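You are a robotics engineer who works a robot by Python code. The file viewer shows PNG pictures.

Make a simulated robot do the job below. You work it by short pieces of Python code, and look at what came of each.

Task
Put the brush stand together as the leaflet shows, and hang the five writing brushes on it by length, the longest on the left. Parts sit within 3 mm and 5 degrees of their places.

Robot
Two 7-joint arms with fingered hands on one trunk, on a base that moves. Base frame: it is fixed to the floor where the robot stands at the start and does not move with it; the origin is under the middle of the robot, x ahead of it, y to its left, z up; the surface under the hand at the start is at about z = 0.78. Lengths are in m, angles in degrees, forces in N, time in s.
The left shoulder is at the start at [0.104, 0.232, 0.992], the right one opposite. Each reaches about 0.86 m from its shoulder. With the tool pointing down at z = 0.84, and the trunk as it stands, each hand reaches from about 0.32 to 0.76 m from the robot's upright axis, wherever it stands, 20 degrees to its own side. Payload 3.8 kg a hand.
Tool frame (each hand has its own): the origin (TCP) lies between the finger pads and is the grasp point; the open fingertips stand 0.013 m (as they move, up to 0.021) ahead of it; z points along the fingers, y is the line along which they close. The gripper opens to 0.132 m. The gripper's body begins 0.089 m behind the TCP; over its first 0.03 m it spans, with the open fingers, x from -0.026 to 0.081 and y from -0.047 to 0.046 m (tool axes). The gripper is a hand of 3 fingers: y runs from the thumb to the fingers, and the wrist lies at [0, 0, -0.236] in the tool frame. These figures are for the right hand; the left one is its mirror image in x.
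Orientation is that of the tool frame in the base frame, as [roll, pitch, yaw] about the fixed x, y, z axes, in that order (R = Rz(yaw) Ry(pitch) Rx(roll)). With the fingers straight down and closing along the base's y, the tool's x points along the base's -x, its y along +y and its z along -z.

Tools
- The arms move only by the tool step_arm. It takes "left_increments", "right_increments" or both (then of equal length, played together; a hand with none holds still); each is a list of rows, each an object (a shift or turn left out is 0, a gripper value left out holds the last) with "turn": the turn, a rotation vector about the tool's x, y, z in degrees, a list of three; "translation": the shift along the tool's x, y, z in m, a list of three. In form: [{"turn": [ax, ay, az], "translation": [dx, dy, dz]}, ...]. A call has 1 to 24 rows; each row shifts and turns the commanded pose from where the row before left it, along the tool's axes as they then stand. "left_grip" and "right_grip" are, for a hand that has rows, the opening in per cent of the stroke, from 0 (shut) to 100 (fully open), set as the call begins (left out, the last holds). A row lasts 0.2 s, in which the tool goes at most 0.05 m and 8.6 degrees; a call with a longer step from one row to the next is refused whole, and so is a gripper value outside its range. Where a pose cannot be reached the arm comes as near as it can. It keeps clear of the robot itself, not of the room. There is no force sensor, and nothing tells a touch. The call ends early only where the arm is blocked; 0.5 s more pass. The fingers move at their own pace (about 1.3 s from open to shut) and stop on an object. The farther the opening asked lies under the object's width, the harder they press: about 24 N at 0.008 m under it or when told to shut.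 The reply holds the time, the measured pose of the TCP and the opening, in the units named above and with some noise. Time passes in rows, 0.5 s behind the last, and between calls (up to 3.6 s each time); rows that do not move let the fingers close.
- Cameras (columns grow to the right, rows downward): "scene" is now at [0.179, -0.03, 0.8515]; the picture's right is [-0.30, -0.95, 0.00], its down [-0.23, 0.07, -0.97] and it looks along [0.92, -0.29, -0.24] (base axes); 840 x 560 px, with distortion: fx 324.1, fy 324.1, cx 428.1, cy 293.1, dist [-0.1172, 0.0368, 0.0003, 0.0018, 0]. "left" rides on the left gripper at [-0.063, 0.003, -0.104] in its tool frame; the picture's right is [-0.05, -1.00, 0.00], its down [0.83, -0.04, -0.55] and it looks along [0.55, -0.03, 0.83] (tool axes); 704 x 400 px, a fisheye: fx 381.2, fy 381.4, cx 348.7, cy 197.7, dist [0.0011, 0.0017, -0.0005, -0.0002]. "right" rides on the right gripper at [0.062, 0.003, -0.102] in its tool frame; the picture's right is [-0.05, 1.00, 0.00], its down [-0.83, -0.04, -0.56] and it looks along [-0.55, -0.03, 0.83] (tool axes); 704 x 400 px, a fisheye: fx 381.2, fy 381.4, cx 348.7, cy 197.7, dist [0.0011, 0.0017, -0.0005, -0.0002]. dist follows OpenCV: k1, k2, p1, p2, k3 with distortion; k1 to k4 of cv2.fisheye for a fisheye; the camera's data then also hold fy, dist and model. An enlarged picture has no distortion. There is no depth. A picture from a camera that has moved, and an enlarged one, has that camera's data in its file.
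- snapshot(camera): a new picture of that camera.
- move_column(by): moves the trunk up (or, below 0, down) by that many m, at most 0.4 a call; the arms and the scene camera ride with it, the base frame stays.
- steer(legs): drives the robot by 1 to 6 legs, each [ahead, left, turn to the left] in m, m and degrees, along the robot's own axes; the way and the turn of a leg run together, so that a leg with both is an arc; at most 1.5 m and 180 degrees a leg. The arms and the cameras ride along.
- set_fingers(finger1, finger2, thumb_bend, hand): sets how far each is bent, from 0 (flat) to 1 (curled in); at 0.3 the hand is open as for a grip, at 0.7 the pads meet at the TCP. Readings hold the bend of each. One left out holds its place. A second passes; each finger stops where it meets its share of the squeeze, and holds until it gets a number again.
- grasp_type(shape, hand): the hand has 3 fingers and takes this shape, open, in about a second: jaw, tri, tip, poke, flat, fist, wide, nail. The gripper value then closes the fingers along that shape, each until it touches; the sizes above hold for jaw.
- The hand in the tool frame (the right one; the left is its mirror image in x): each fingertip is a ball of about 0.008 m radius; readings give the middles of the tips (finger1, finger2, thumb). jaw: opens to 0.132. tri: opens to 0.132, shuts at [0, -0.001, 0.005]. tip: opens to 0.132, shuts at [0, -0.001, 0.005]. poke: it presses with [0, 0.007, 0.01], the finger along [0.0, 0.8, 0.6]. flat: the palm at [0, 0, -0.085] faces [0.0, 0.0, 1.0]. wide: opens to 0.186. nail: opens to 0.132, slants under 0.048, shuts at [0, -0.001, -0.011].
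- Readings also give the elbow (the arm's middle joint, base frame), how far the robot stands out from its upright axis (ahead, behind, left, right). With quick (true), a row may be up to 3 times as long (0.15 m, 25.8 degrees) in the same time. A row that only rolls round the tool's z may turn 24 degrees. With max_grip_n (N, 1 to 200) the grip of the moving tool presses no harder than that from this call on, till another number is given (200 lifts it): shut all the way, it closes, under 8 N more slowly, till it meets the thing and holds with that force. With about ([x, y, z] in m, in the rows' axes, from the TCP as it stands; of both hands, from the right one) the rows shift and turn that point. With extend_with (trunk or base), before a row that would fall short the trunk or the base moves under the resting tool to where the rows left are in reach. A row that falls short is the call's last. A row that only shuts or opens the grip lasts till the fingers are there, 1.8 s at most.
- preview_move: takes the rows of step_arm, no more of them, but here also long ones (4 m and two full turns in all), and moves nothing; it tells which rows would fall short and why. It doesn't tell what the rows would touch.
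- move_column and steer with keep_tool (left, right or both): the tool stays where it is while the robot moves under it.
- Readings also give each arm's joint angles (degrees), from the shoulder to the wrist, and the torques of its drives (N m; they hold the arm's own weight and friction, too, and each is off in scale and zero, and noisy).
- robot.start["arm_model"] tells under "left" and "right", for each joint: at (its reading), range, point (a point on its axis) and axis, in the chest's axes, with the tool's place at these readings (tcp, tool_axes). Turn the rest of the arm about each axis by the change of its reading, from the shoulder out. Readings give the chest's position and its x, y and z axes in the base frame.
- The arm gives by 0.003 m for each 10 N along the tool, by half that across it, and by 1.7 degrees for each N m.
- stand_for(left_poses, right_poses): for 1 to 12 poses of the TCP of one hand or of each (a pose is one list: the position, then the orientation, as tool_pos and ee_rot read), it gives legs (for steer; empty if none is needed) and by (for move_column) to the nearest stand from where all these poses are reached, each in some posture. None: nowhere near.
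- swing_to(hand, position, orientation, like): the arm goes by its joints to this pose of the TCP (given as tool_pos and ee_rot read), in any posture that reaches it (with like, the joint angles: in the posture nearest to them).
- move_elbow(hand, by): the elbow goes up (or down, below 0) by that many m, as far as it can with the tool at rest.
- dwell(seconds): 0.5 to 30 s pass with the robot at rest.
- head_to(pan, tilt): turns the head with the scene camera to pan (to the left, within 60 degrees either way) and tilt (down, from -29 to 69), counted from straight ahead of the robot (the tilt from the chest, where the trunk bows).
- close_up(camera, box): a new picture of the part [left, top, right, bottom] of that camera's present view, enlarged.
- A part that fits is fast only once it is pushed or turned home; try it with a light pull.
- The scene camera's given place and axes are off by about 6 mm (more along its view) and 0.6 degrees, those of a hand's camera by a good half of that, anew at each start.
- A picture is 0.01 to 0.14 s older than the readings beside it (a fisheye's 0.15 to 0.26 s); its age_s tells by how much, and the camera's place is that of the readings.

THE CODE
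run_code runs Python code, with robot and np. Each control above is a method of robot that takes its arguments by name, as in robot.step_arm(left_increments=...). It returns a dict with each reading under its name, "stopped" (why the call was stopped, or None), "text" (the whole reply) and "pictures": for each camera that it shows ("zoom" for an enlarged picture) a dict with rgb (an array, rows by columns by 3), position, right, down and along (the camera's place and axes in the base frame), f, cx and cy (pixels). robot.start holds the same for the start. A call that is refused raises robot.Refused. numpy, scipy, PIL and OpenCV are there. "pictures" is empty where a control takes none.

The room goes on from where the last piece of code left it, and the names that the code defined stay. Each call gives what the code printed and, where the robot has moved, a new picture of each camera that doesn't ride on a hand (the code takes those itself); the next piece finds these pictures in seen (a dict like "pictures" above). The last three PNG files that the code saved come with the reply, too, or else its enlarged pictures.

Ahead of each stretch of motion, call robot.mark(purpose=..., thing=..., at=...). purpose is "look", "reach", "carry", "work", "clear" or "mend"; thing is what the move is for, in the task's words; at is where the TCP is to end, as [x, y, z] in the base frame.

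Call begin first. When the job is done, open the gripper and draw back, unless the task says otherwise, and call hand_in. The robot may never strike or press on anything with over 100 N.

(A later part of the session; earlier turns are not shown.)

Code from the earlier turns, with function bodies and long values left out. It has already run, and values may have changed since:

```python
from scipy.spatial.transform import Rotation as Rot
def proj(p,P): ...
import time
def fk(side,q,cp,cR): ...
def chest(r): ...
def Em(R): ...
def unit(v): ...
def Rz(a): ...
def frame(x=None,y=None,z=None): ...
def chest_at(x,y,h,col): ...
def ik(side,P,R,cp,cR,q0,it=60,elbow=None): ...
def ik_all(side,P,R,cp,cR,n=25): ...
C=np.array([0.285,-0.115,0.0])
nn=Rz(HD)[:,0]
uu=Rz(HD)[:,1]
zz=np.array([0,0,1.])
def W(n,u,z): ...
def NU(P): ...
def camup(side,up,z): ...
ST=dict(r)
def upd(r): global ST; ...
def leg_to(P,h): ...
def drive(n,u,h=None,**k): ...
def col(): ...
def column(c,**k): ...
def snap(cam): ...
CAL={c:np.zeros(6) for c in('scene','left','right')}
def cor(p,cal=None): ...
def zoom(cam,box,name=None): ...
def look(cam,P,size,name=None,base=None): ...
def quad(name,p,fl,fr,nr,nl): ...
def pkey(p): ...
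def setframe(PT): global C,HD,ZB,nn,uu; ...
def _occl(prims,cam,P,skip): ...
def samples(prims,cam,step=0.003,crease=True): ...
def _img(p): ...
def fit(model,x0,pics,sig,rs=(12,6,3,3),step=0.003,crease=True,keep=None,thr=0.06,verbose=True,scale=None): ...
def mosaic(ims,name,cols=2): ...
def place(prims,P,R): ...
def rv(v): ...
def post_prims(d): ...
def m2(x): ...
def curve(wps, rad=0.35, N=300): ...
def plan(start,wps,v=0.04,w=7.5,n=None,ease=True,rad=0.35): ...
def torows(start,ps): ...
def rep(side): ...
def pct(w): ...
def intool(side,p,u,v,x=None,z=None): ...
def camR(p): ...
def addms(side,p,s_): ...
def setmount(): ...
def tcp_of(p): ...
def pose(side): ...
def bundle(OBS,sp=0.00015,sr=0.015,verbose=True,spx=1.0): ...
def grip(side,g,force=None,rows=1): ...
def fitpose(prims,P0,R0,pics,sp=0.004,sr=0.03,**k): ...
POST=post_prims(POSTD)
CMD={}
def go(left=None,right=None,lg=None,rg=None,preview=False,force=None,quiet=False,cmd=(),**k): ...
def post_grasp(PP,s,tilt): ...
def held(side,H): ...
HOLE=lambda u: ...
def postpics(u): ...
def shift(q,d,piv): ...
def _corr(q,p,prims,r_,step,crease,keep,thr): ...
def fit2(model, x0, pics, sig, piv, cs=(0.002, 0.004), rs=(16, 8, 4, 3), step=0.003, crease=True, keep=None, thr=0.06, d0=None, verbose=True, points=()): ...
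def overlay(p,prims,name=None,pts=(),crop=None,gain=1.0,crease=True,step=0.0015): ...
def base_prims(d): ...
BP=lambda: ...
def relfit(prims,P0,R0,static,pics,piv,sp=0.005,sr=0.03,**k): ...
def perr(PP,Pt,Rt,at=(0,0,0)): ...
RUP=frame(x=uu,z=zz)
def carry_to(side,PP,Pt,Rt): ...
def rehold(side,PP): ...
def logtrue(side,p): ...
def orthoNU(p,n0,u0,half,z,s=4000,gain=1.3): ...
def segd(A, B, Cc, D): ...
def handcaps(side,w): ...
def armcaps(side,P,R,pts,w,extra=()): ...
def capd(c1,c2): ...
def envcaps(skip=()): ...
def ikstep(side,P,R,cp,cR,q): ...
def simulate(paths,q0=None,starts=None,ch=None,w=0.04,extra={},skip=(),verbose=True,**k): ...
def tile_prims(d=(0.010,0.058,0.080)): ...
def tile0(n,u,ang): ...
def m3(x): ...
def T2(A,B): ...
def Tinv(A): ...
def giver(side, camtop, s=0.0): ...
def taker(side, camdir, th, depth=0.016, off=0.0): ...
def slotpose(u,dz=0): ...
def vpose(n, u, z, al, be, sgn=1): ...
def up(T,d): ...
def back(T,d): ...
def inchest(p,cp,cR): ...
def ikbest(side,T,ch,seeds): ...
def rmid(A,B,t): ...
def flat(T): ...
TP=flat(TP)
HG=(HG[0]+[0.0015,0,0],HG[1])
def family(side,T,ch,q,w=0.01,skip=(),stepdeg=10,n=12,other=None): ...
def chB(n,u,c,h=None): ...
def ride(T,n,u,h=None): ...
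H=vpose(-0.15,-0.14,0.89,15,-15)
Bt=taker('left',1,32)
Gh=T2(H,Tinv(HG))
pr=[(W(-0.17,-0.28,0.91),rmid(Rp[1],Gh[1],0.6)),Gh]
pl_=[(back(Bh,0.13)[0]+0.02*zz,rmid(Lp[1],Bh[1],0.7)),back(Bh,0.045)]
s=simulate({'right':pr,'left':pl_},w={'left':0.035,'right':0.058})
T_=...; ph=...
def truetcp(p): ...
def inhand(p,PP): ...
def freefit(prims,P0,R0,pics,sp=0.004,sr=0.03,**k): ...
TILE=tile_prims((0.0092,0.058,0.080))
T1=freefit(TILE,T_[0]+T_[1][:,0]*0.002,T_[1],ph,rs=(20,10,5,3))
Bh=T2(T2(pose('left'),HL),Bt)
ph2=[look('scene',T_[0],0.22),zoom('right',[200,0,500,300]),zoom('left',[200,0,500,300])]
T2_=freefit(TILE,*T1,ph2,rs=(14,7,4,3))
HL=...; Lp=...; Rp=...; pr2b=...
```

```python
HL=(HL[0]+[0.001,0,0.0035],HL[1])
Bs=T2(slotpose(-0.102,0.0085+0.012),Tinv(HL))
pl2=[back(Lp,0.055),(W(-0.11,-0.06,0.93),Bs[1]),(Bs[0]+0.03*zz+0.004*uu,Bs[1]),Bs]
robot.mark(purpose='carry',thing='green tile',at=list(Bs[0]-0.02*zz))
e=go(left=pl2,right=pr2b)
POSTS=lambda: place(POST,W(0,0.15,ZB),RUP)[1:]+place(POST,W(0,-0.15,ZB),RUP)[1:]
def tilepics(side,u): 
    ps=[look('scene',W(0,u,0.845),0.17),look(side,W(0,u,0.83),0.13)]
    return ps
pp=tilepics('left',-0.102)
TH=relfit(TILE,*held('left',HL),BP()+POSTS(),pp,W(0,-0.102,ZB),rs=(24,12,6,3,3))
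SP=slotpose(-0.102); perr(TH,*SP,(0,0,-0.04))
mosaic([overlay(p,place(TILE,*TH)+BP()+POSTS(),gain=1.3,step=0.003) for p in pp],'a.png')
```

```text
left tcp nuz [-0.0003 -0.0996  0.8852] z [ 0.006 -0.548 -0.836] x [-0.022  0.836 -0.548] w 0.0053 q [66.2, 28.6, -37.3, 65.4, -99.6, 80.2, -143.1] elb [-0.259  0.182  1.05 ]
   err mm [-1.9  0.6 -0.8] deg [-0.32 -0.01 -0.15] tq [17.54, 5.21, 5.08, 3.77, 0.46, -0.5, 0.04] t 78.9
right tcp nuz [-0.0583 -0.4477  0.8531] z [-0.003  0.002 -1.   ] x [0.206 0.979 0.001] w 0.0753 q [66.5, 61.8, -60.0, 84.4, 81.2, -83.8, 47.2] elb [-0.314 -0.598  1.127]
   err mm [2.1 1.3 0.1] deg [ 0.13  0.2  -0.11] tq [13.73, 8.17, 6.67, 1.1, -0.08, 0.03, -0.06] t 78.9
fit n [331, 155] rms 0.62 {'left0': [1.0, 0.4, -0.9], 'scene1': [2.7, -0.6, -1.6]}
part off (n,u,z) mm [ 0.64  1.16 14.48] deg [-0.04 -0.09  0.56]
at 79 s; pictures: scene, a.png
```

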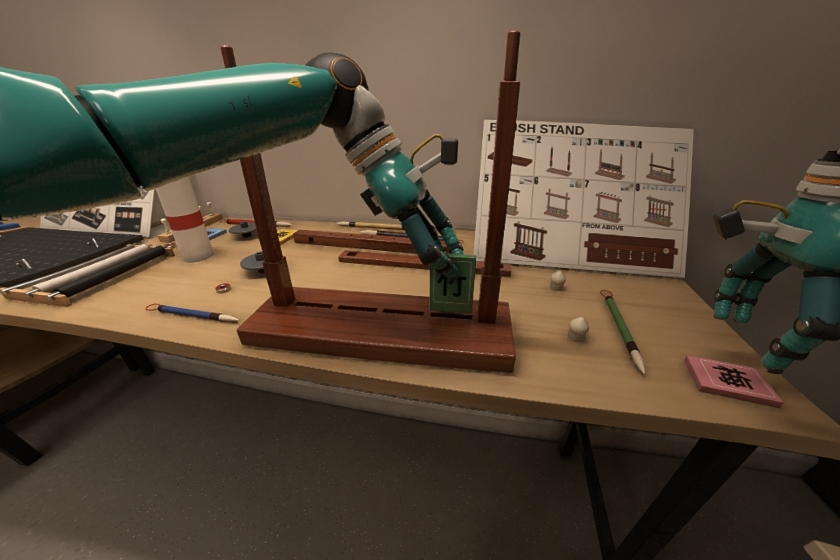

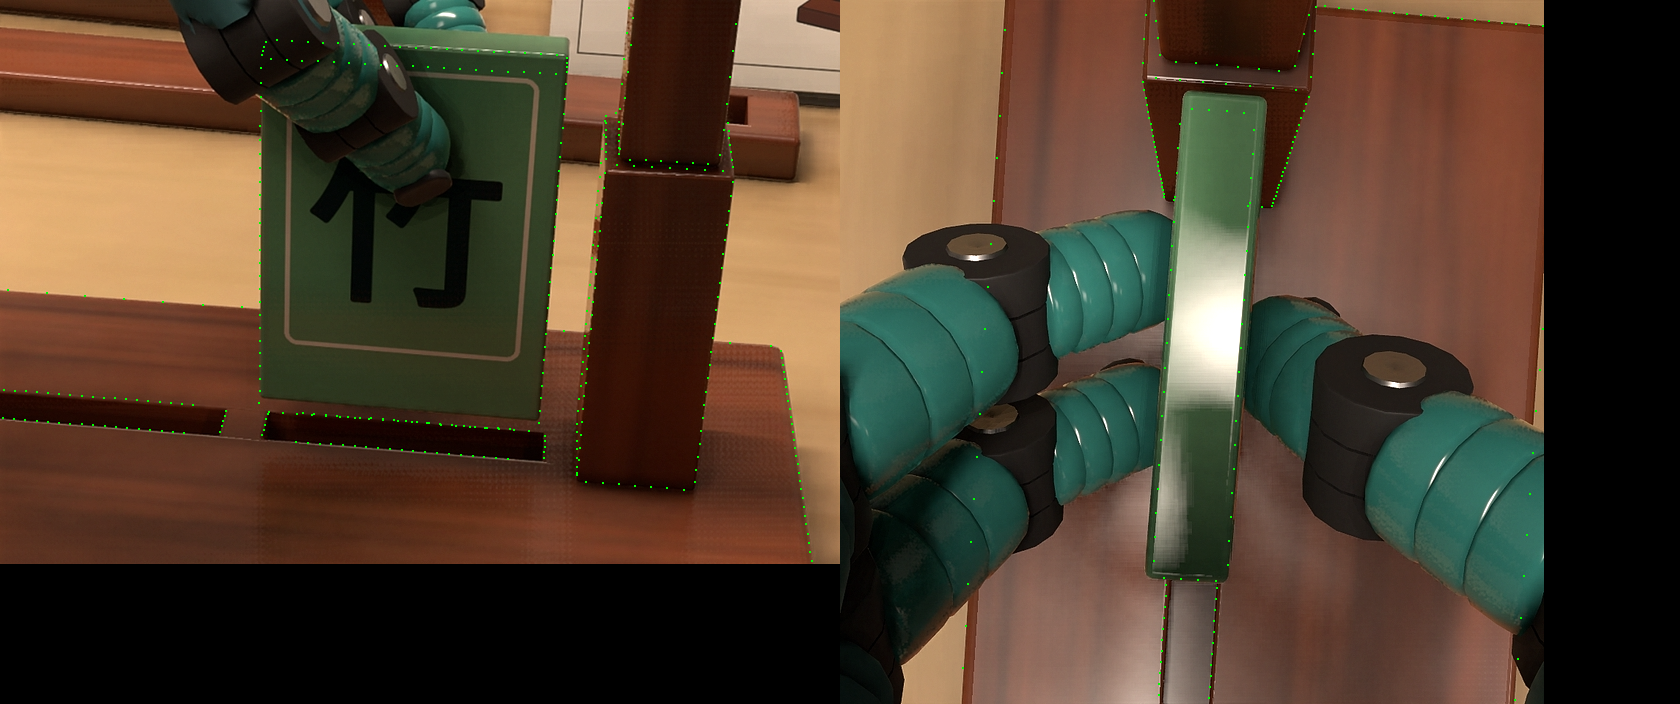

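```python
def score(prims,pics,n,crease=True):
    s=0
    for p in pics:
        q=p.get('_q') or cor(p); c=_corr(q,p,prims,2,0.002,crease,None,0.05)
        if c is None: continue
        j,loc,e,nm,w=c; P=np.array([prims[a][1]+prims[a][2]@(l*np.array(prims[a][3])) for a,l in zip(j,loc)]); d=((proj(q,P)-e)*nm).sum(1)
        s+=(w*np.exp(-0.5*(d/1.0)**2)*np.where(j<n,1,0.5)).sum()
    return s
def msfit(prims,P0,R0,static,pics,piv,offs,rs=(8,4,3),**k):
    best=None
    for o in offs:
        PP=relfit(prims,P0+o,R0,static,pics,piv,rs=rs,verbose=False,**k) if static is not None else freefit(prims,P0+o,R0,pics,rs=rs,verbose=False,**k)
        sc=score(place(prims,*PP)+(static or []),pics,len(prims))
        if best is None or sc>best[0]: best=(sc,PP,[p['_q'] for p in pics])
        print(round(sc),end=' ')
    for p,q in zip(pics,best[2]): p['_q']=q
    print(); return best[1]
for p in pp: p['nomask']=True
t0=time.time()
TH=msfit(TILE,*TH,BP()+POSTS(),pp,W(0,-0.102,ZB),[zz*d for d in(0,0.002,0.004,0.006)],rs=(10,5,3,3),d0={'left':W(0.001,0.0004,0)-C,'scene':W(0.0027,-0.0006,-0.0016)-C})
perr(TH,*SP,(0,0,-0.04)); print(time.time()-t0)
mosaic([overlay(p,place(TILE,*TH)+BP()+POSTS(),gain=1.3,step=0.003) for p in pp],'a.png')
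```

```text
315 310 311 311 
part off (n,u,z) mm [ 0.8   1.11 14.39] deg [ 0.01 -0.14  0.44]
4.4176177978515625
at 79 s; pictures: a.png
```

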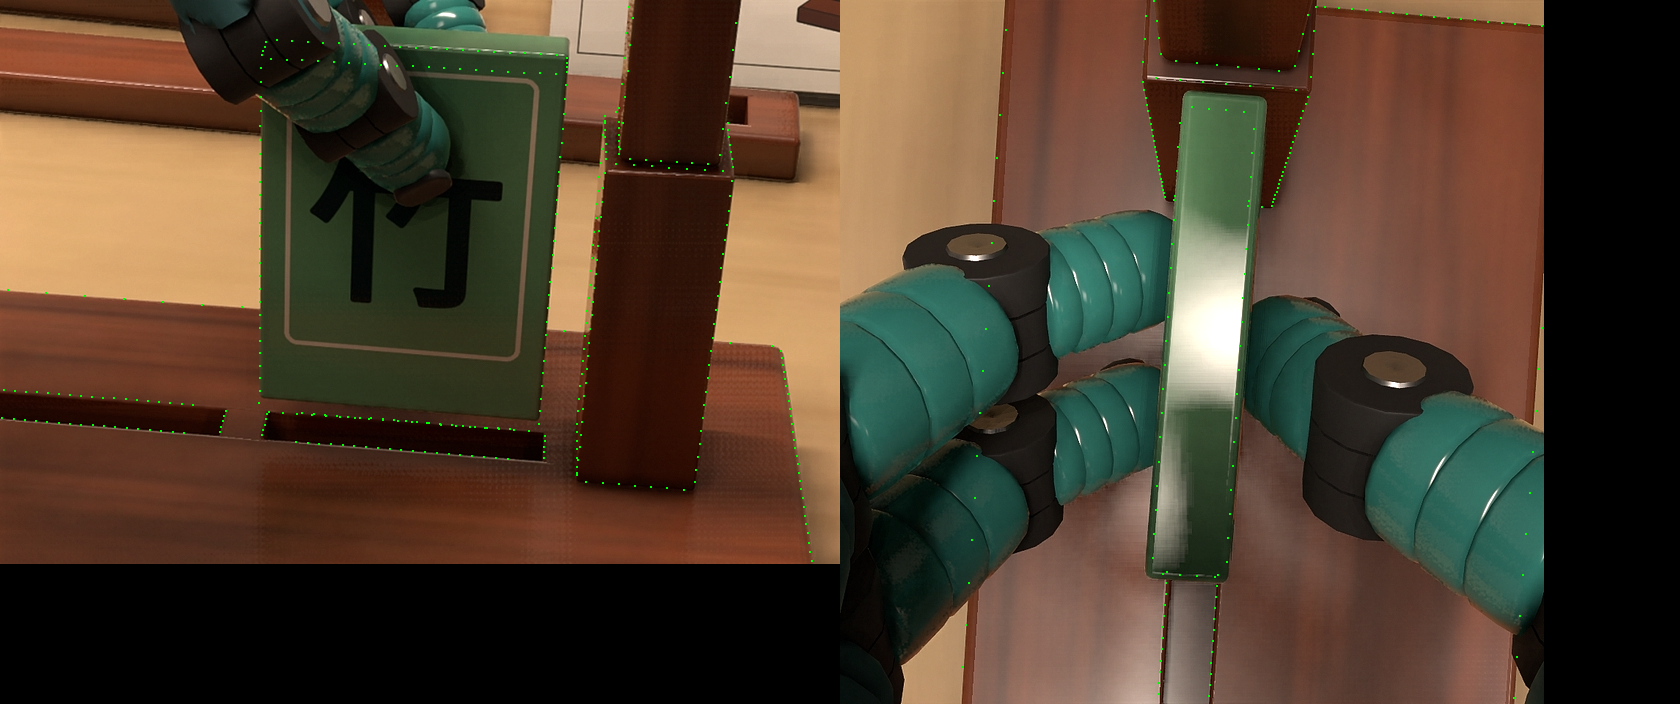

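```python
P0,R0_=TH
def tl(x): return P0+x[:3],rv(x[3:6])@R0_
def cn(a,b,c): return lambda x: tl(x)[0]+tl(x)[1]@(np.array([a,b,c])*x[6:9]/2)
pts_=[(pp[0],261,397,cn(1,-1,-1)),(pp[0],538,419,cn(1,1,-1)),(pp[0],568,55,cn(1,1,1)),(pp[0],569,38,cn(-1,1,1)),(pp[1],342,91,cn(-1,1,1)),(pp[1],427,96,cn(1,1,1)),(pp[1],386,583,cn(1,-1,1)),(pp[1],305,578,cn(-1,-1,1))]
stat=BP()+POSTS()
x=fit2(lambda x:place(tile_prims(x[6:9]),*tl(x))+stat,np.r_[0,0,0.003,np.zeros(3),.0092,.058,.082],pp,[.004]*3+[.03]*3+[.002]*3,W(0,-0.102,ZB),rs=(4,3,3),points=pts_,d0={'left':W(0.001,0.0004,0)-C,'scene':W(0.0027,-0.0006,-0.0016)-C})
print(x); TH=tl(x); TILE=tile_prims(x[6:9]); HT=x[8]/2
perr(TH,W(0,-0.102,ZB+HT),SP[1],(0,0,-HT))
mosaic([overlay(p,place(TILE,*TH)+BP()+POSTS(),gain=1.3,step=0.003) for p in pp],'a.png')
```

```text
fit n [356, 173] rms 0.63 {'left0': [1.0, 0.3, -1.5], 'scene1': [3.1, -0.7, -1.7]}
[-0.001  -0.      0.0047  0.0042  0.0191 -0.0182  0.0099  0.0575  0.0798]
part off (n,u,z) mm [-1.    0.89 10.73] deg [ 0.04  0.98 -0.6 ]
at 79 s; pictures: a.png
```

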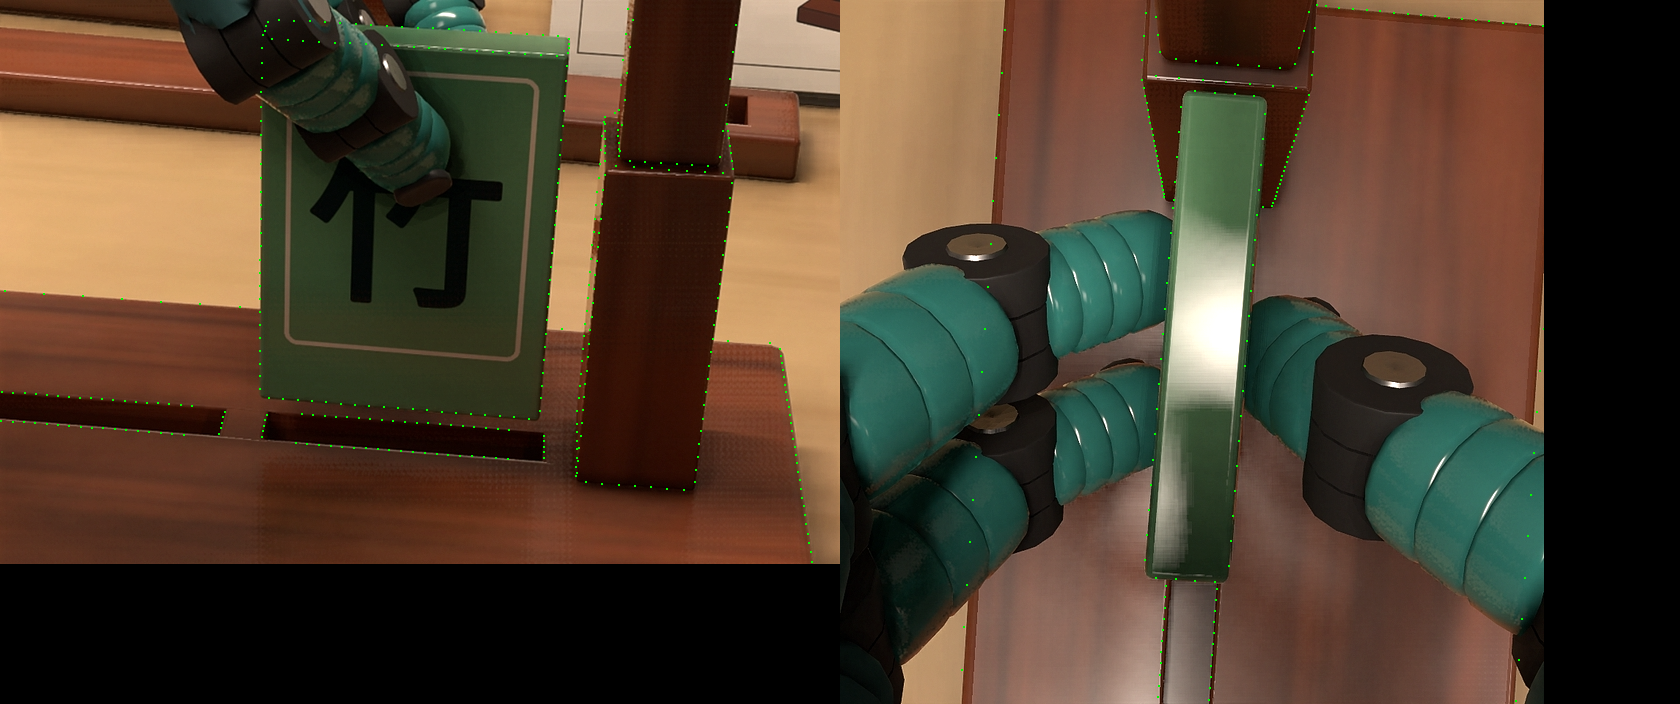

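```python
TILE=tile_prims((0.0098,0.0576,0.0798)); HT=0.0399
def rim(u,dz): return W(0,u,ZB+HT+dz),frame(x=-nn,z=zz)
HL=rehold('left',TH)
Tt=carry_to('left',TH,*rim(-0.102,0.0015))
go(left=[Tt],v=0.005,w=2)
def tilefit(side,u,H,rs=(10,5,3,3),**k):
    pp=tilepics(side,u)
    for p in pp: p['nomask']=True
    TH=relfit(TILE,*held(side,H),BP()+POSTS(),pp,W(0,u,ZB),rs=rs,sp=0.003,sr=0.015,**k)
    d,a=perr(TH,*rim(u,0),(0,0,-HT)); return pp,TH,d,a
D0={'left':W(0.001,0.0004,-0.001)-C,'scene':W(0.003,-0.0006,-0.0016)-C}
pp,TH,d,a=tilefit('left',-0.102,HL,d0=D0)
Sz=look('scene',W(0,-0.102,0.81),0.09); Sz['_q']=None
mosaic([overlay(pp[0],place(TILE,*TH)+BP()+POSTS(),gain=1.3,step=0.003),overlay(Sz,None,gain=1.5)],'a.png')
```

```text
left tcp nuz [-0.0003 -0.1007  0.8766] z [ 0.027 -0.543 -0.839] x [-0.02   0.839 -0.543] w 0.0054 q [65.1, 28.6, -37.8, 66.6, -100.8, 78.5, -142.6] elb [-0.263  0.184  1.044]
   err mm [ 0.2 -0.2  0.7] deg [ 0.39 -0.1  -0.08] tq [17.6, 5.02, 5.3, 3.7, 0.54, -0.47, 0.01] t 80.1
fit n [332, 179] rms 0.6 {'left0': [0.9, 0.0, -0.8], 'scene1': [3.3, -0.6, -2.2]}
part off (n,u,z) mm [ 0.16 -0.04  1.51] deg [ 0.17  0.09 -0.01]
at 80 s; pictures: scene, a.png
```

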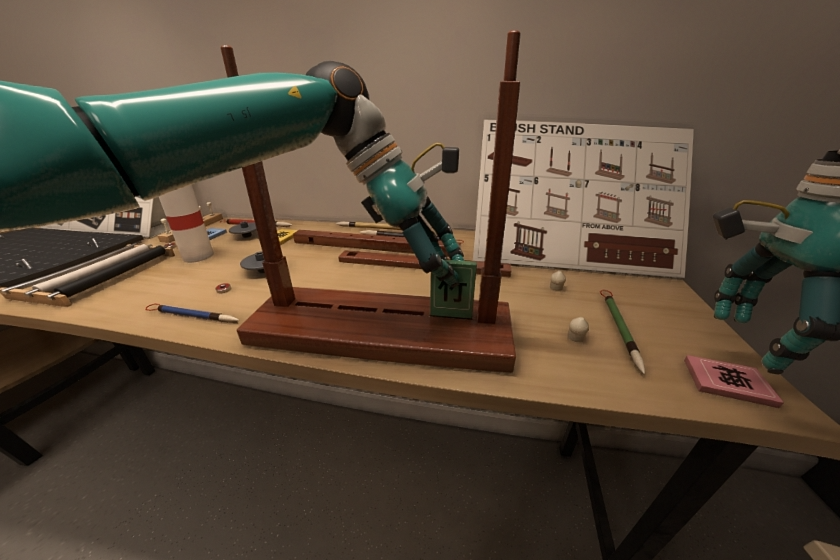

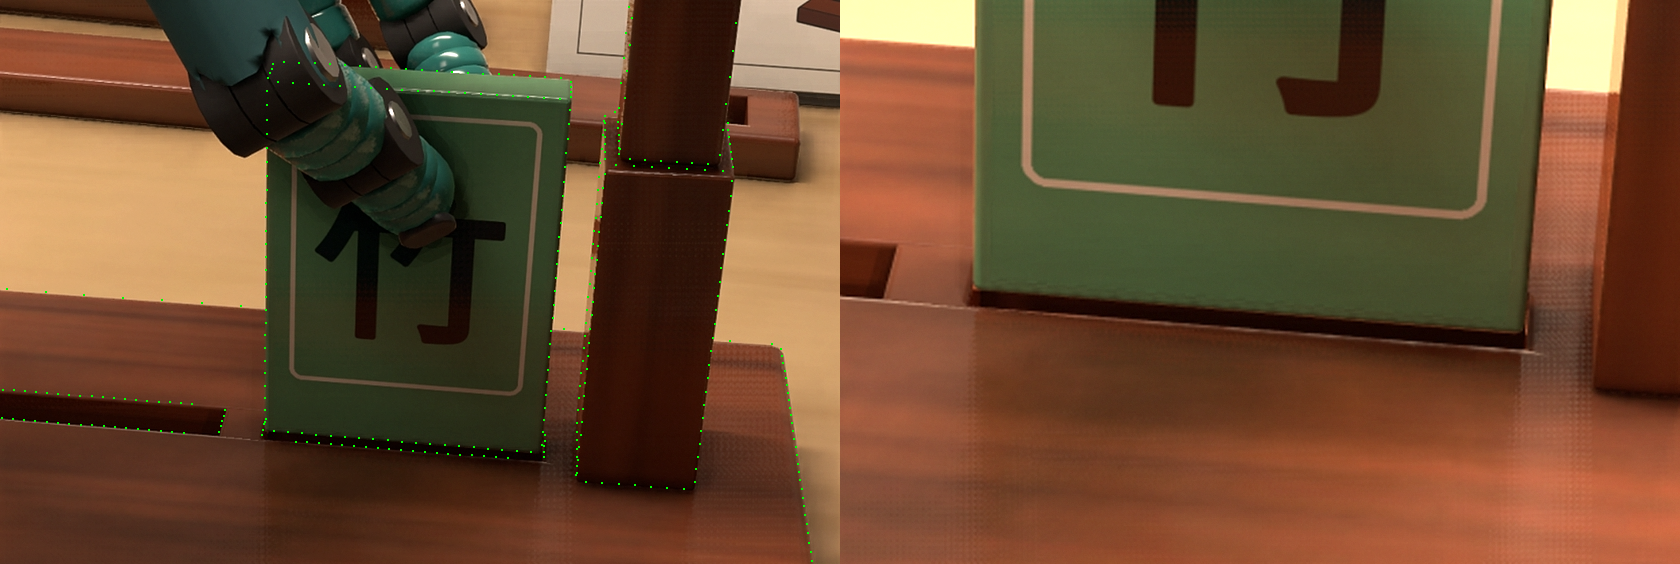

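```python
HL=rehold('left',TH); P,R=pose('left')
go(left=[(P-0.012*zz,R)],v=0.005)
pp,TH,d,a=tilefit('left',-0.102,HL,d0=D0,keep=lambda p,j,P:P[2]>ZB-0.0005)
overlay(pp[0],place(TILE,*TH)+BP()+POSTS(),'a.png',gain=1.3,step=0.003)
```

```text
left tcp nuz [ 0.0006 -0.1015  0.865 ] z [ 0.027 -0.545 -0.838] x [-0.021  0.838 -0.546] w 0.0054 q [64.5, 28.1, -38.2, 65.5, -101.0, 77.4, -143.6] elb [-0.26   0.18   1.039]
   err mm [ 0.9 -0.9  0.4] deg [-0.16  0.04  0.04] tq [17.32, 4.39, 5.06, 3.81, 0.52, -0.39, 0.02] t 81.0
fit n [299, 173] rms 0.61 {'left0': [0.0, 1.6, 0.7], 'scene1': [2.9, -0.5, -1.6]}
part off (n,u,z) mm [ 0.51 -0.31 -9.54] deg [ 0.14 -0.55  0.29]
at 81 s; pictures: scene, a.png
```

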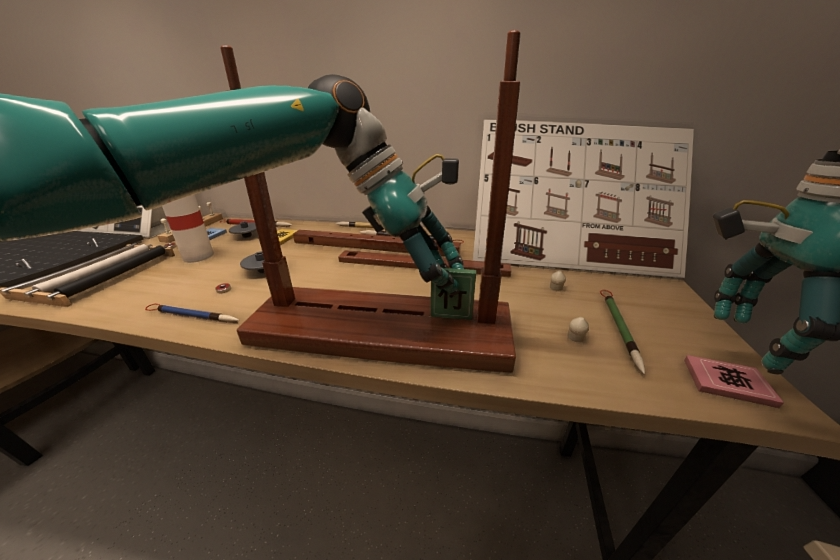

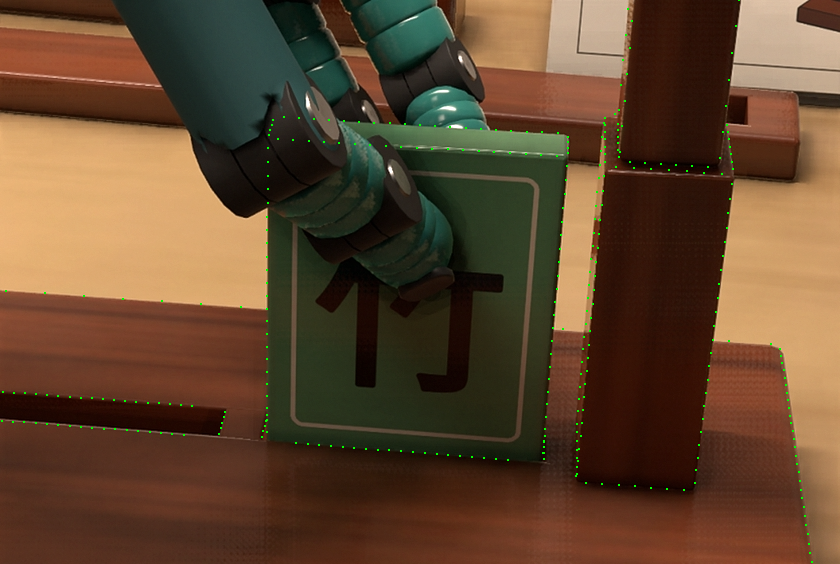

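```python
P,R=CMD['left']; go(left=[(P-0.0015*zz,R)],v=0.005,cmd=True)
robot.mark(purpose='clear',thing='green tile',at=list(back(pose('left'),0.06)[0]))
grip('left',pct(0.030))
R16=zoom('right',[200,40,500,340]); S16=look('scene',TP[0],0.2)
TP2=freefit(TILE,TP[0],TP[1],[R16,S16],sp=[.004,.004,.001],sr=[.002,.002,.04],rs=(16,8,5,3)); print(NU(TP2[0]),NU(TP[0]))
TPr=flat(T2(pose('right'),inhand(R16,TP2))); Gp=T2(TPr,giver('right',0,s=-0.002)); print(NU(Gp[0]))
H=vpose(-0.15,-0.14,0.89,15,30); Bt=taker('left',1,-17,depth=0.015,off=0.003); Bh=T2(H,Bt); Lp=pose('left')
pl_=[(back(Lp,0.05)[0]+0.01*zz,Lp[1]),(W(-0.13,-0.04,0.95),Lp[1]),back(Bh,0.11)]
robot.mark(purpose='reach',thing='pink tile',at=list(Gp[0]))
s=simulate({'left':pl_,'right':[up(Gp,0.02)]},w={'left':0.03,'right':0.075})
overlay(R16,place(TILE,*TP2)).resize((400,400)).save('a.png')
```

```text
left tcp nuz [ 0.001  -0.1015  0.8646] z [ 0.028 -0.545 -0.838] x [-0.02   0.838 -0.546] w 0.0054 q [64.5, 28.1, -38.3, 65.3, -101.1, 77.3, -143.8] elb [-0.26   0.18   1.039]
   err mm [ 1.3 -0.8  1.5] deg [-0.17 -0.03  0.03] tq [16.1, 3.87, 4.44, 3.07, 0.46, -0.37, -0.04] t 81.5
left width 0.031 [[-0.0119, 0.0226, 0.0049], [0.0128, 0.0235, 0.0054], [0.0001, -0.0243, 0.0042]] [0.61, 0.61, 0.6]
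fit n [105, 137] rms 0.7 {'right0': [4.1, -2.2, 0.7], 'scene1': [-4.7, 3.1, 5.4]}
[-0.0587 -0.4542  0.783 ] [-0.0608 -0.4509  0.7845]
[-0.0624 -0.45    0.793 ]
n 19 ikerr 0.0001 env (np.float64(0.03), 'left', 'cam', 'postR', 0) self (np.float64(0.266), 'cam', 'cam', 0) margin {'left': (29, 7), 'right': (31, 6)} {'left': ([11.0, 44.0, -9.0, 115.0, -73.0, 56.0, -67.0], [-0.51, 0.33, 0.94]), 'right': ([63.0, 60.0, -61.0, 83.0, 79.0, -80.0, 47.0], [-0.32, -0.59, 1.11])}
at 83 s; pictures: scene, a.png
```

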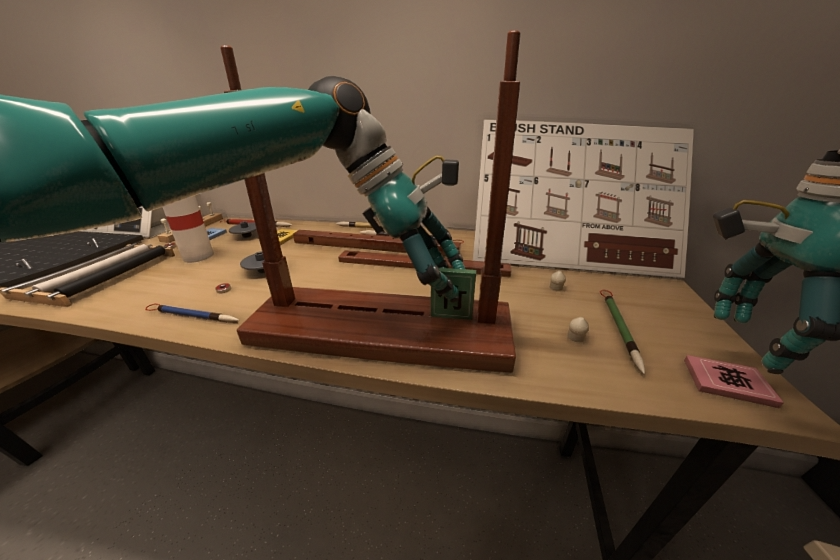

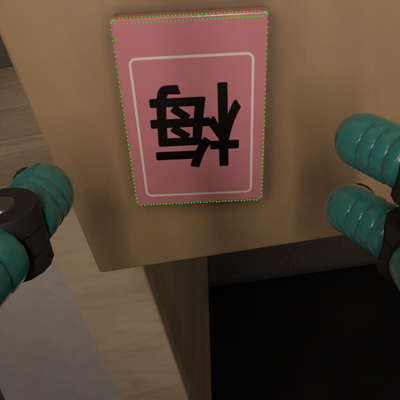

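```python
e=go(left=pl_,right=[up(Gp,0.02)])
R17=zoom('right',[200,20,500,320]); T_=fitpose(TILE,*TPr,[R17],sp=[.004,.004,.001],sr=[.002,.002,.04],rs=(16,8,5,3)); print(NU(T_[0]))
if np.linalg.norm(T_[0]-TPr[0])<0.004:
    Gp=T2(flat(T_),giver('right',0,s=-0.002)); Gp=up(Gp,0.0005)
    e=go(right=[Gp],v=0.01)
    if e<0.004: grip('right',0,force=14)
R18=zoom('right',[200,0,500,300]); T_=fitpose(TILE,*T_,[R18],sp=[.004,.004,.001],sr=[.01,.01,.04],rs=(16,8,5,3)); HG=rehold('right',T_); print(HG)
overlay(R18,place(TILE,*T_)).resize((400,400)).save('a.png')
Gh=T2(H,Tinv(HG)); P,R=pose('right')
pr=[(P+zz*0.015,R),(P+zz*0.07-0.02*nn,Rz(20)@R),(W(-0.14,-0.33,0.9),Rz(110)@R),Gh]
s=simulate({'right':pr,'left':[back(Bh,0.045)]},w={'left':0.03,'right':0.058},extra={'right':[('tile',(-.03,0,.01),(.03,0,.01),0.03)]},w_=None) if False else simulate({'right':pr,'left':[back(Bh,0.045)]},w={'left':0.03,'right':0.058},extra={'right':[('tile',(-.03,0,.01),(.03,0,.01),0.03)]})
print(np.degrees(Rot.from_matrix(Gh[1]@R.T).as_rotvec()))
```

```text
left tcp nuz [-0.1861 -0.0078  0.924 ] z [ 0.228 -0.941 -0.251] x [-0.974 -0.221 -0.057] w 0.0313 q [10.2, 42.3, -7.1, 114.9, -74.0, 58.1, -66.2] elb [-0.516  0.321  0.93 ]
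   err mm [-0.3  1.6 -1. ] deg [-0.08  0.04  0.21] tq [6.51, 6.39, 4.25, 3.97, 0.72, -0.41, -0.07] t 87.0
right tcp nuz [-0.0619 -0.4503  0.813 ] z [ 0.006  0.003 -1.   ] x [0.205 0.979 0.004] w 0.0753 q [63.2, 60.4, -60.8, 83.3, 78.4, -79.6, 46.8] elb [-0.319 -0.597  1.107]
   err mm [ 0.5 -0.3 -0. ] deg [ 0.18 -0.32 -0.01] tq [13.26, 7.9, 6.48, 0.82, -0.12, 0.06, -0.1] t 87.0
fit n [80] rms 0.52
[-0.0625 -0.4523  0.784 ]
right tcp nuz [-0.0627 -0.4529  0.7947] z [-0.    -0.007 -1.   ] x [ 0.204  0.979 -0.007] w 0.0752 q [62.2, 58.8, -61.5, 81.5, 77.1, -78.5, 46.4] elb [-0.315 -0.591  1.1  ]
   err mm [-0.6 -2.6  1.2] deg [-0.4  0.  -0.1] tq [12.43, 7.7, 5.87, 1.12, -0.12, 0.11, -0.06] t 88.2
right width 0.0535 [[0.0124, 0.0371, 0.0058], [-0.012, 0.0362, 0.0049], [-0.0004, -0.0341, 0.0042]] [0.53, 0.53, 0.55]
fit n [85] rms 0.7
(array([-0.0018, -0.0008,  0.0113]), array([[-0.036 ,  0.0094, -0.9993],
       [ 0.0102, -0.9999, -0.0098],
       [-0.9993, -0.0106,  0.0359]]))
n 32 ikerr 0.0001 env (np.float64(0.071), 'right', 'thc', 'postR', 28) self (np.float64(0.01), 'thtip', 'tile', 31) margin {'right': (28, 6), 'left': (29, 4)} {'right': ([79.0, 43.0, -67.0, 104.0, 85.0, -76.0, -136.0], [-0.25, -0.49, 1.13]), 'left': ([16.0, 37.0, -16.0, 113.0, -83.0, 53.0, -62.0], [-0.48, 0.29, 0.91])}
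[   9.7162   18.4974 -136.3949]
at 90 s; pictures: scene, a.png
```

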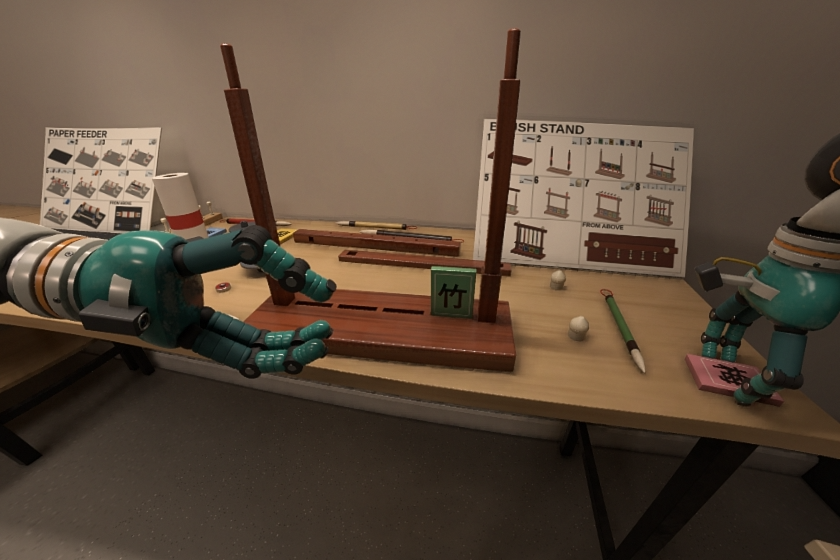

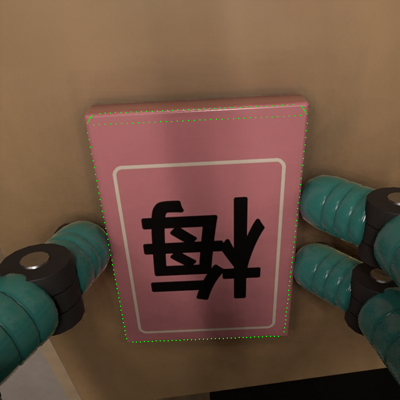

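```python
HG=rehold('right',flat(T_)); HG=(HG[0]+[0.0015,0,0],HG[1]); Gh=T2(H,Tinv(HG))
pr=[(P+zz*0.015,R),(P+zz*0.07-0.02*nn,Rz(25)@R),(W(-0.14,-0.33,0.9),Rz(120)@R),Gh]
robot.mark(purpose='carry',thing='pink tile',at=list(Gh[0]))
e=go(right=pr,left=[back(Bh,0.045)],w=8.2)
def handpics(g,t,T_):
    ph=[look('scene',T_[0],0.22),zoom(g,[200,0,500,300]),look(t,T_[0],0.14)]
    for p in ph: p['nomask']=True
    return ph
T_=held('right',HG); ph=handpics('right','left',T_)
T1=msfit(TILE,*T_,None,ph,None,[T_[1]@np.array(o) for o in((0,0,0),(.002,0,0),(.002,0,.002),(.002,0,-.002))],rs=(14,7,4,3))
HL=inhand(ph[2],T1); print(HL)
mosaic([overlay(p,place(TILE,*T1),gain=1.3) for p in ph[::2]],'a.png')
```

```text
left tcp nuz [-0.1711 -0.0714  0.9111] z [ 0.227 -0.941 -0.25 ] x [-0.974 -0.219 -0.059] w 0.0313 q [16.0, 36.9, -16.3, 113.2, -83.3, 52.8, -61.7] elb [-0.484  0.293  0.917]
   err mm [ 0.  -0.9  2.5] deg [-0.14 -0.09  0.1 ] tq [7.18, 5.32, 3.95, 4.69, 0.62, -0.47, -0.01] t 96.4
right tcp nuz [-0.1508 -0.1425  0.9001] z [-0.009  0.262 -0.965] x [ 0.51  -0.829 -0.23 ] w 0.0532 q [79.0, 41.6, -67.0, 103.9, 83.4, -76.5, -134.2] elb [-0.244 -0.488  1.128]
   err mm [-0.3  0.8  0.7] deg [-0.07  0.2   0.14] tq [14.88, 3.88, 7.18, 1.17, 0.04, 0.2, -0.1] t 96.4
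336 307 313 311 
(array([-0.0021, -0.0002,  0.0731]), array([[-0.008 , -0.9547,  0.2976],
       [-0.9999,  0.0031, -0.0169],
       [ 0.0152, -0.2977, -0.9545]]))
at 96 s; pictures: scene, a.png
```

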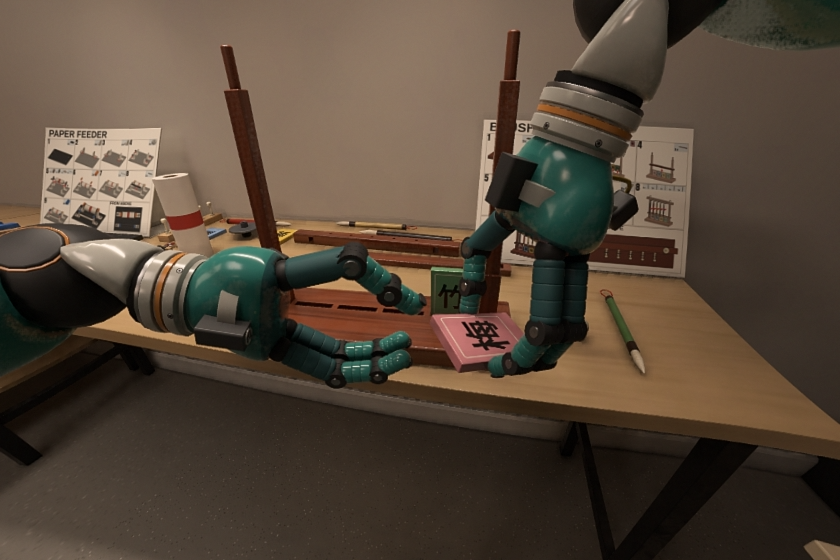

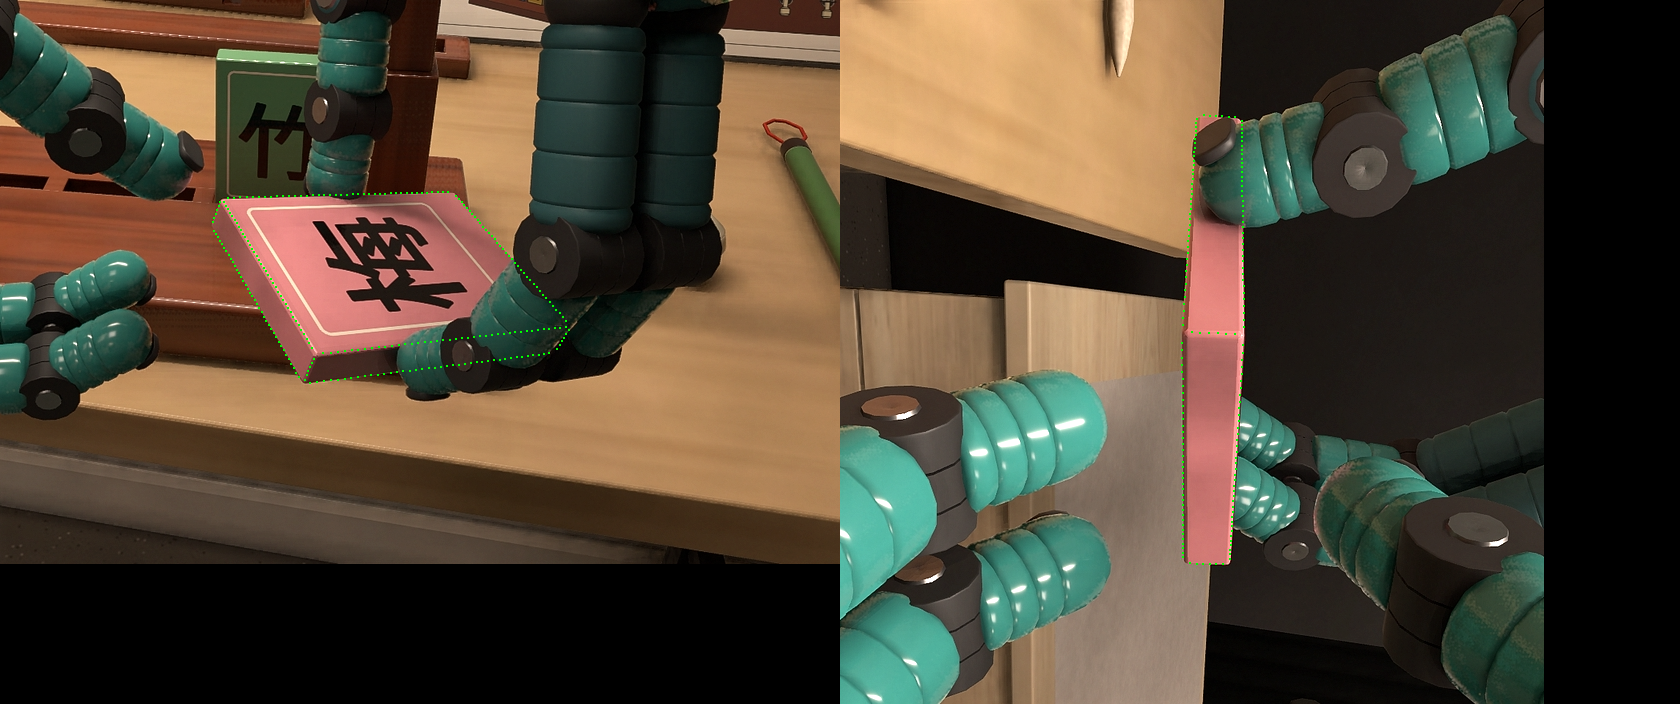

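```python
def takeover(g,t,HL,Bt,T1):
    Bh=T2(T2(pose(t),HL),Bt); Bh=(Bh[0]+Bh[1][:,1]*YB[t],Bh[1])
    e=go(**{t:[back(Bh,0.025),Bh]},v=0.015)
    if e>0.004: return None
    grip(t,0,force=18)
    if not 0.003<ST[t+'_gripper_width']<0.012: return None
    grip(g,pct(0.076))
    ph=handpics(g,t,T1); T3=freefit(TILE,*T1,ph,rs=(14,7,4,3)); H_=inhand(ph[2],T3); print(H_)
    mosaic([overlay(p,place(TILE,*T3),gain=1.3).resize((p['rgb'].shape[1]*2//3,p['rgb'].shape[0]*2//3)) for p in ph[::2]],'a.png')
    return H_
YB={'left':0.001,'right':0.0}
robot.mark(purpose='reach',thing='pink tile',at=list(T2(T1,Bt)[0]))
HL=takeover('right','left',HL,Bt,T1)
Bs=T2(rim(0.102,0.008),Tinv(HL)); Lp=pose('left'); Rp=pose('right')
pl2=[back(Lp,0.05),(W(-0.13,0.03,0.93),Bs[1]),(Bs[0]+0.03*zz-0.006*uu-0.02*nn,Bs[1]),Bs]
pr2=[(back(Rp,0.04)[0]-0.03*uu,Rp[1]),(W(-0.22,-0.33,0.97),Rz(-60)@Rp[1])]
s2=simulate({'left':pl2,'right':pr2},w={'left':0.01,'right':0.075})
print(capd([c for c in armcaps('left',*Bs,fk('left',s2['q']['left'],*chest(ST))[2],0.01) if c[0][:4] in('fore','wris','uppe')],envcaps()))
```

```text
left tcp nuz [-0.1631 -0.1122  0.8997] z [ 0.226 -0.939 -0.26 ] x [-0.974 -0.22  -0.052] w 0.0313 q [19.7, 33.0, -21.8, 111.2, -89.5, 49.9, -58.0] elb [-0.463  0.27   0.908]
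   err mm [ 0.6  0.5 -0.2] deg [-0.25 -0.03 -0.4 ] tq [8.1, 4.2, 3.66, 4.82, 0.5, -0.58, 0.03] t 97.7
left width 0.0061 [[-0.0111, 0.0103, 0.0049], [0.0121, 0.0097, 0.0051], [0.0003, -0.0109, 0.0042]] [0.69, 0.69, 0.68]
right width 0.0756 [[0.0125, 0.046, 0.0056], [-0.0118, 0.0459, 0.005], [0.0002, -0.0473, 0.004]] [0.47, 0.47, 0.47]
fit n [132, 110, 93] rms 0.52 {'left0': [0.1, -1.1, -1.8], 'right1': [-1.0, 1.4, 1.4], 'scene2': [1.0, -0.4, 0.3]}
(array([-0.0045, -0.0016,  0.0287]), array([[-0.0067, -0.9575,  0.2884],
       [-0.9999,  0.002 , -0.0163],
       [ 0.015 , -0.2885, -0.9574]]))
n 23 ikerr 0.0002 env (np.float64(0.02), 'left', 'f2tip', 'postL', 22) self (np.float64(0.046), 'f1tip', 'thtip', 0) margin {'left': (7, 6), 'right': (4, 4)} {'left': ([84.0, 40.0, -71.0, 65.0, -107.0, 96.0, -138.0], [-0.23, 0.21, 1.14]), 'right': ([71.0, 80.0, -55.0, 140.0, 82.0, -78.0, -73.0], [-0.37, -0.65, 1.2])}
(np.float64(0.025704282940724694), 'fore2', 'postL')
at 101 s; pictures: scene, a.png
```

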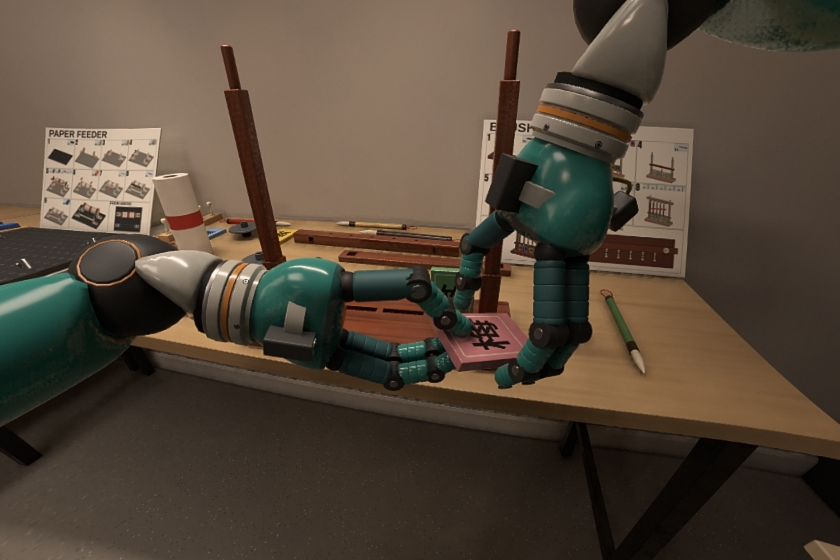

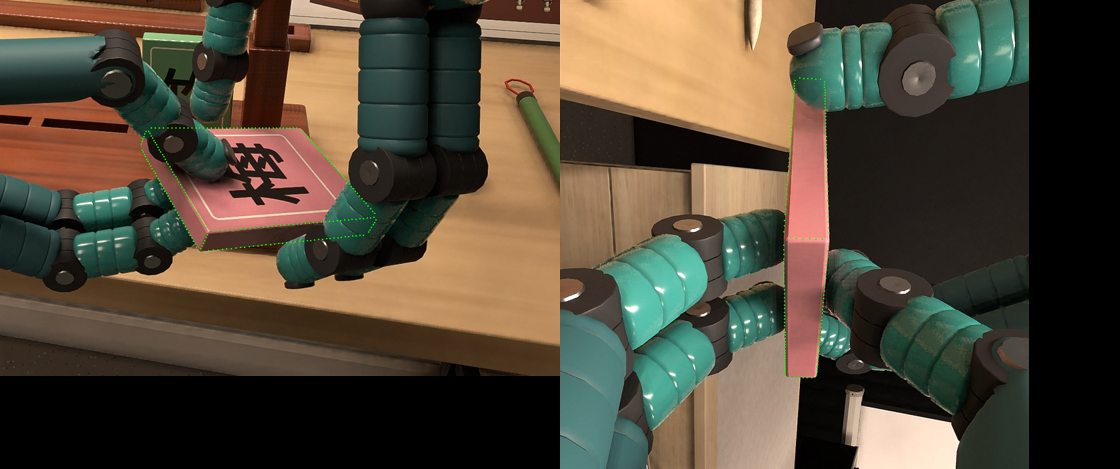

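```python
RW=(W(-0.21,-0.30,1.0),camup('right',-nn,unit(uu+0.25*nn-0.3*zz)))
pr2=[(back(Rp,0.04)[0]-0.03*uu,Rp[1]),(W(-0.18,-0.27,0.97),Rz(-75)@Rp[1]),RW]
s2=simulate({'left':pl2,'right':pr2},w={'left':0.01,'right':0.05})
if s2['err']<0.002 and s2['self'][0]>0.03:
    robot.mark(purpose='carry',thing='pink tile',at=list(Bs[0]-0.018*zz))
    e=go(left=pl2,right=pr2,rg=None)
    def tilepics(side,u,other=None):
        ps=[look('scene',W(0,u,0.845),0.17),look(side,W(0,u,0.83),0.13)]
        o='left' if side=='right' else 'right'; b=snap(o); uv=proj(cor(b),W(0,u,0.83))[0]
        if 30<uv[0]<674 and 30<uv[1]<370 and (W(0,u,0.83)-b['position'])@b['along']>0: ps.append(look(o,W(0,u,0.83),0.16,base=b))
        return ps
    pp,TH,d,a=tilefit('left',0.102,HL,rs=(14,7,4,3),d0=D0)
    mosaic([overlay(p,place(TILE,*TH)+BP()+POSTS(),gain=1.3,step=0.003) for p in pp[:2]],'a.png')
    if len(pp)>2: overlay(pp[2],place(TILE,*TH)+BP()+POSTS(),'b.png',gain=1.3,step=0.003)
```

```text
n 24 ikerr 0.0001 env (np.float64(0.02), 'left', 'f2tip', 'postL', 23) self (np.float64(0.049), 'thtip', 'thtip', 0) margin {'left': (7, 6), 'right': (14, 4)} {'left': ([84.0, 40.0, -72.0, 65.0, -107.0, 96.0, -138.0], [-0.23, 0.21, 1.15]), 'right': ([13.0, 82.0, -20.0, 124.0, 149.0, -35.0, -87.0], [-0.5, -0.69, 1.12])}
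left tcp nuz [0.0004 0.0981 0.8848] z [-0.02   0.288 -0.957] x [0.005 0.958 0.288] w 0.0062 q [87.5, 41.2, -78.5, 66.1, -101.4, 92.5, -136.6] elb [-0.23   0.206  1.163]
   err mm [-1.6  0.1  0.1] deg [-0.01  0.24  0.18] tq [18.59, 6.28, 5.6, 0.01, -0.31, 0.16, 0.03] t 106.1
right tcp nuz [-0.2109 -0.3007  0.9999] z [ 0.227  0.934 -0.274] x [-0.974  0.217 -0.067] w 0.0757 q [11.8, 80.1, -17.1, 124.0, 145.0, -36.5, -83.5] elb [-0.506 -0.691  1.106]
   err mm [-0.9 -0.7 -0.1] deg [ 0.31 -0.06  0.37] tq [6.13, 10.04, 5.98, 1.66, 0.34, 0.04, -0.06] t 106.1
fit n [303, 199, 355] rms 0.65 {'left0': [-1.1, 0.3, -0.7], 'right1': [1.4, -1.0, -3.3], 'scene2': [-0.1, -1.9, 0.8]}
part off (n,u,z) mm [-5.27 -0.99  6.41] deg [-0.24  2.46  0.37]
at 106 s; pictures: scene, a.png, b.png
```

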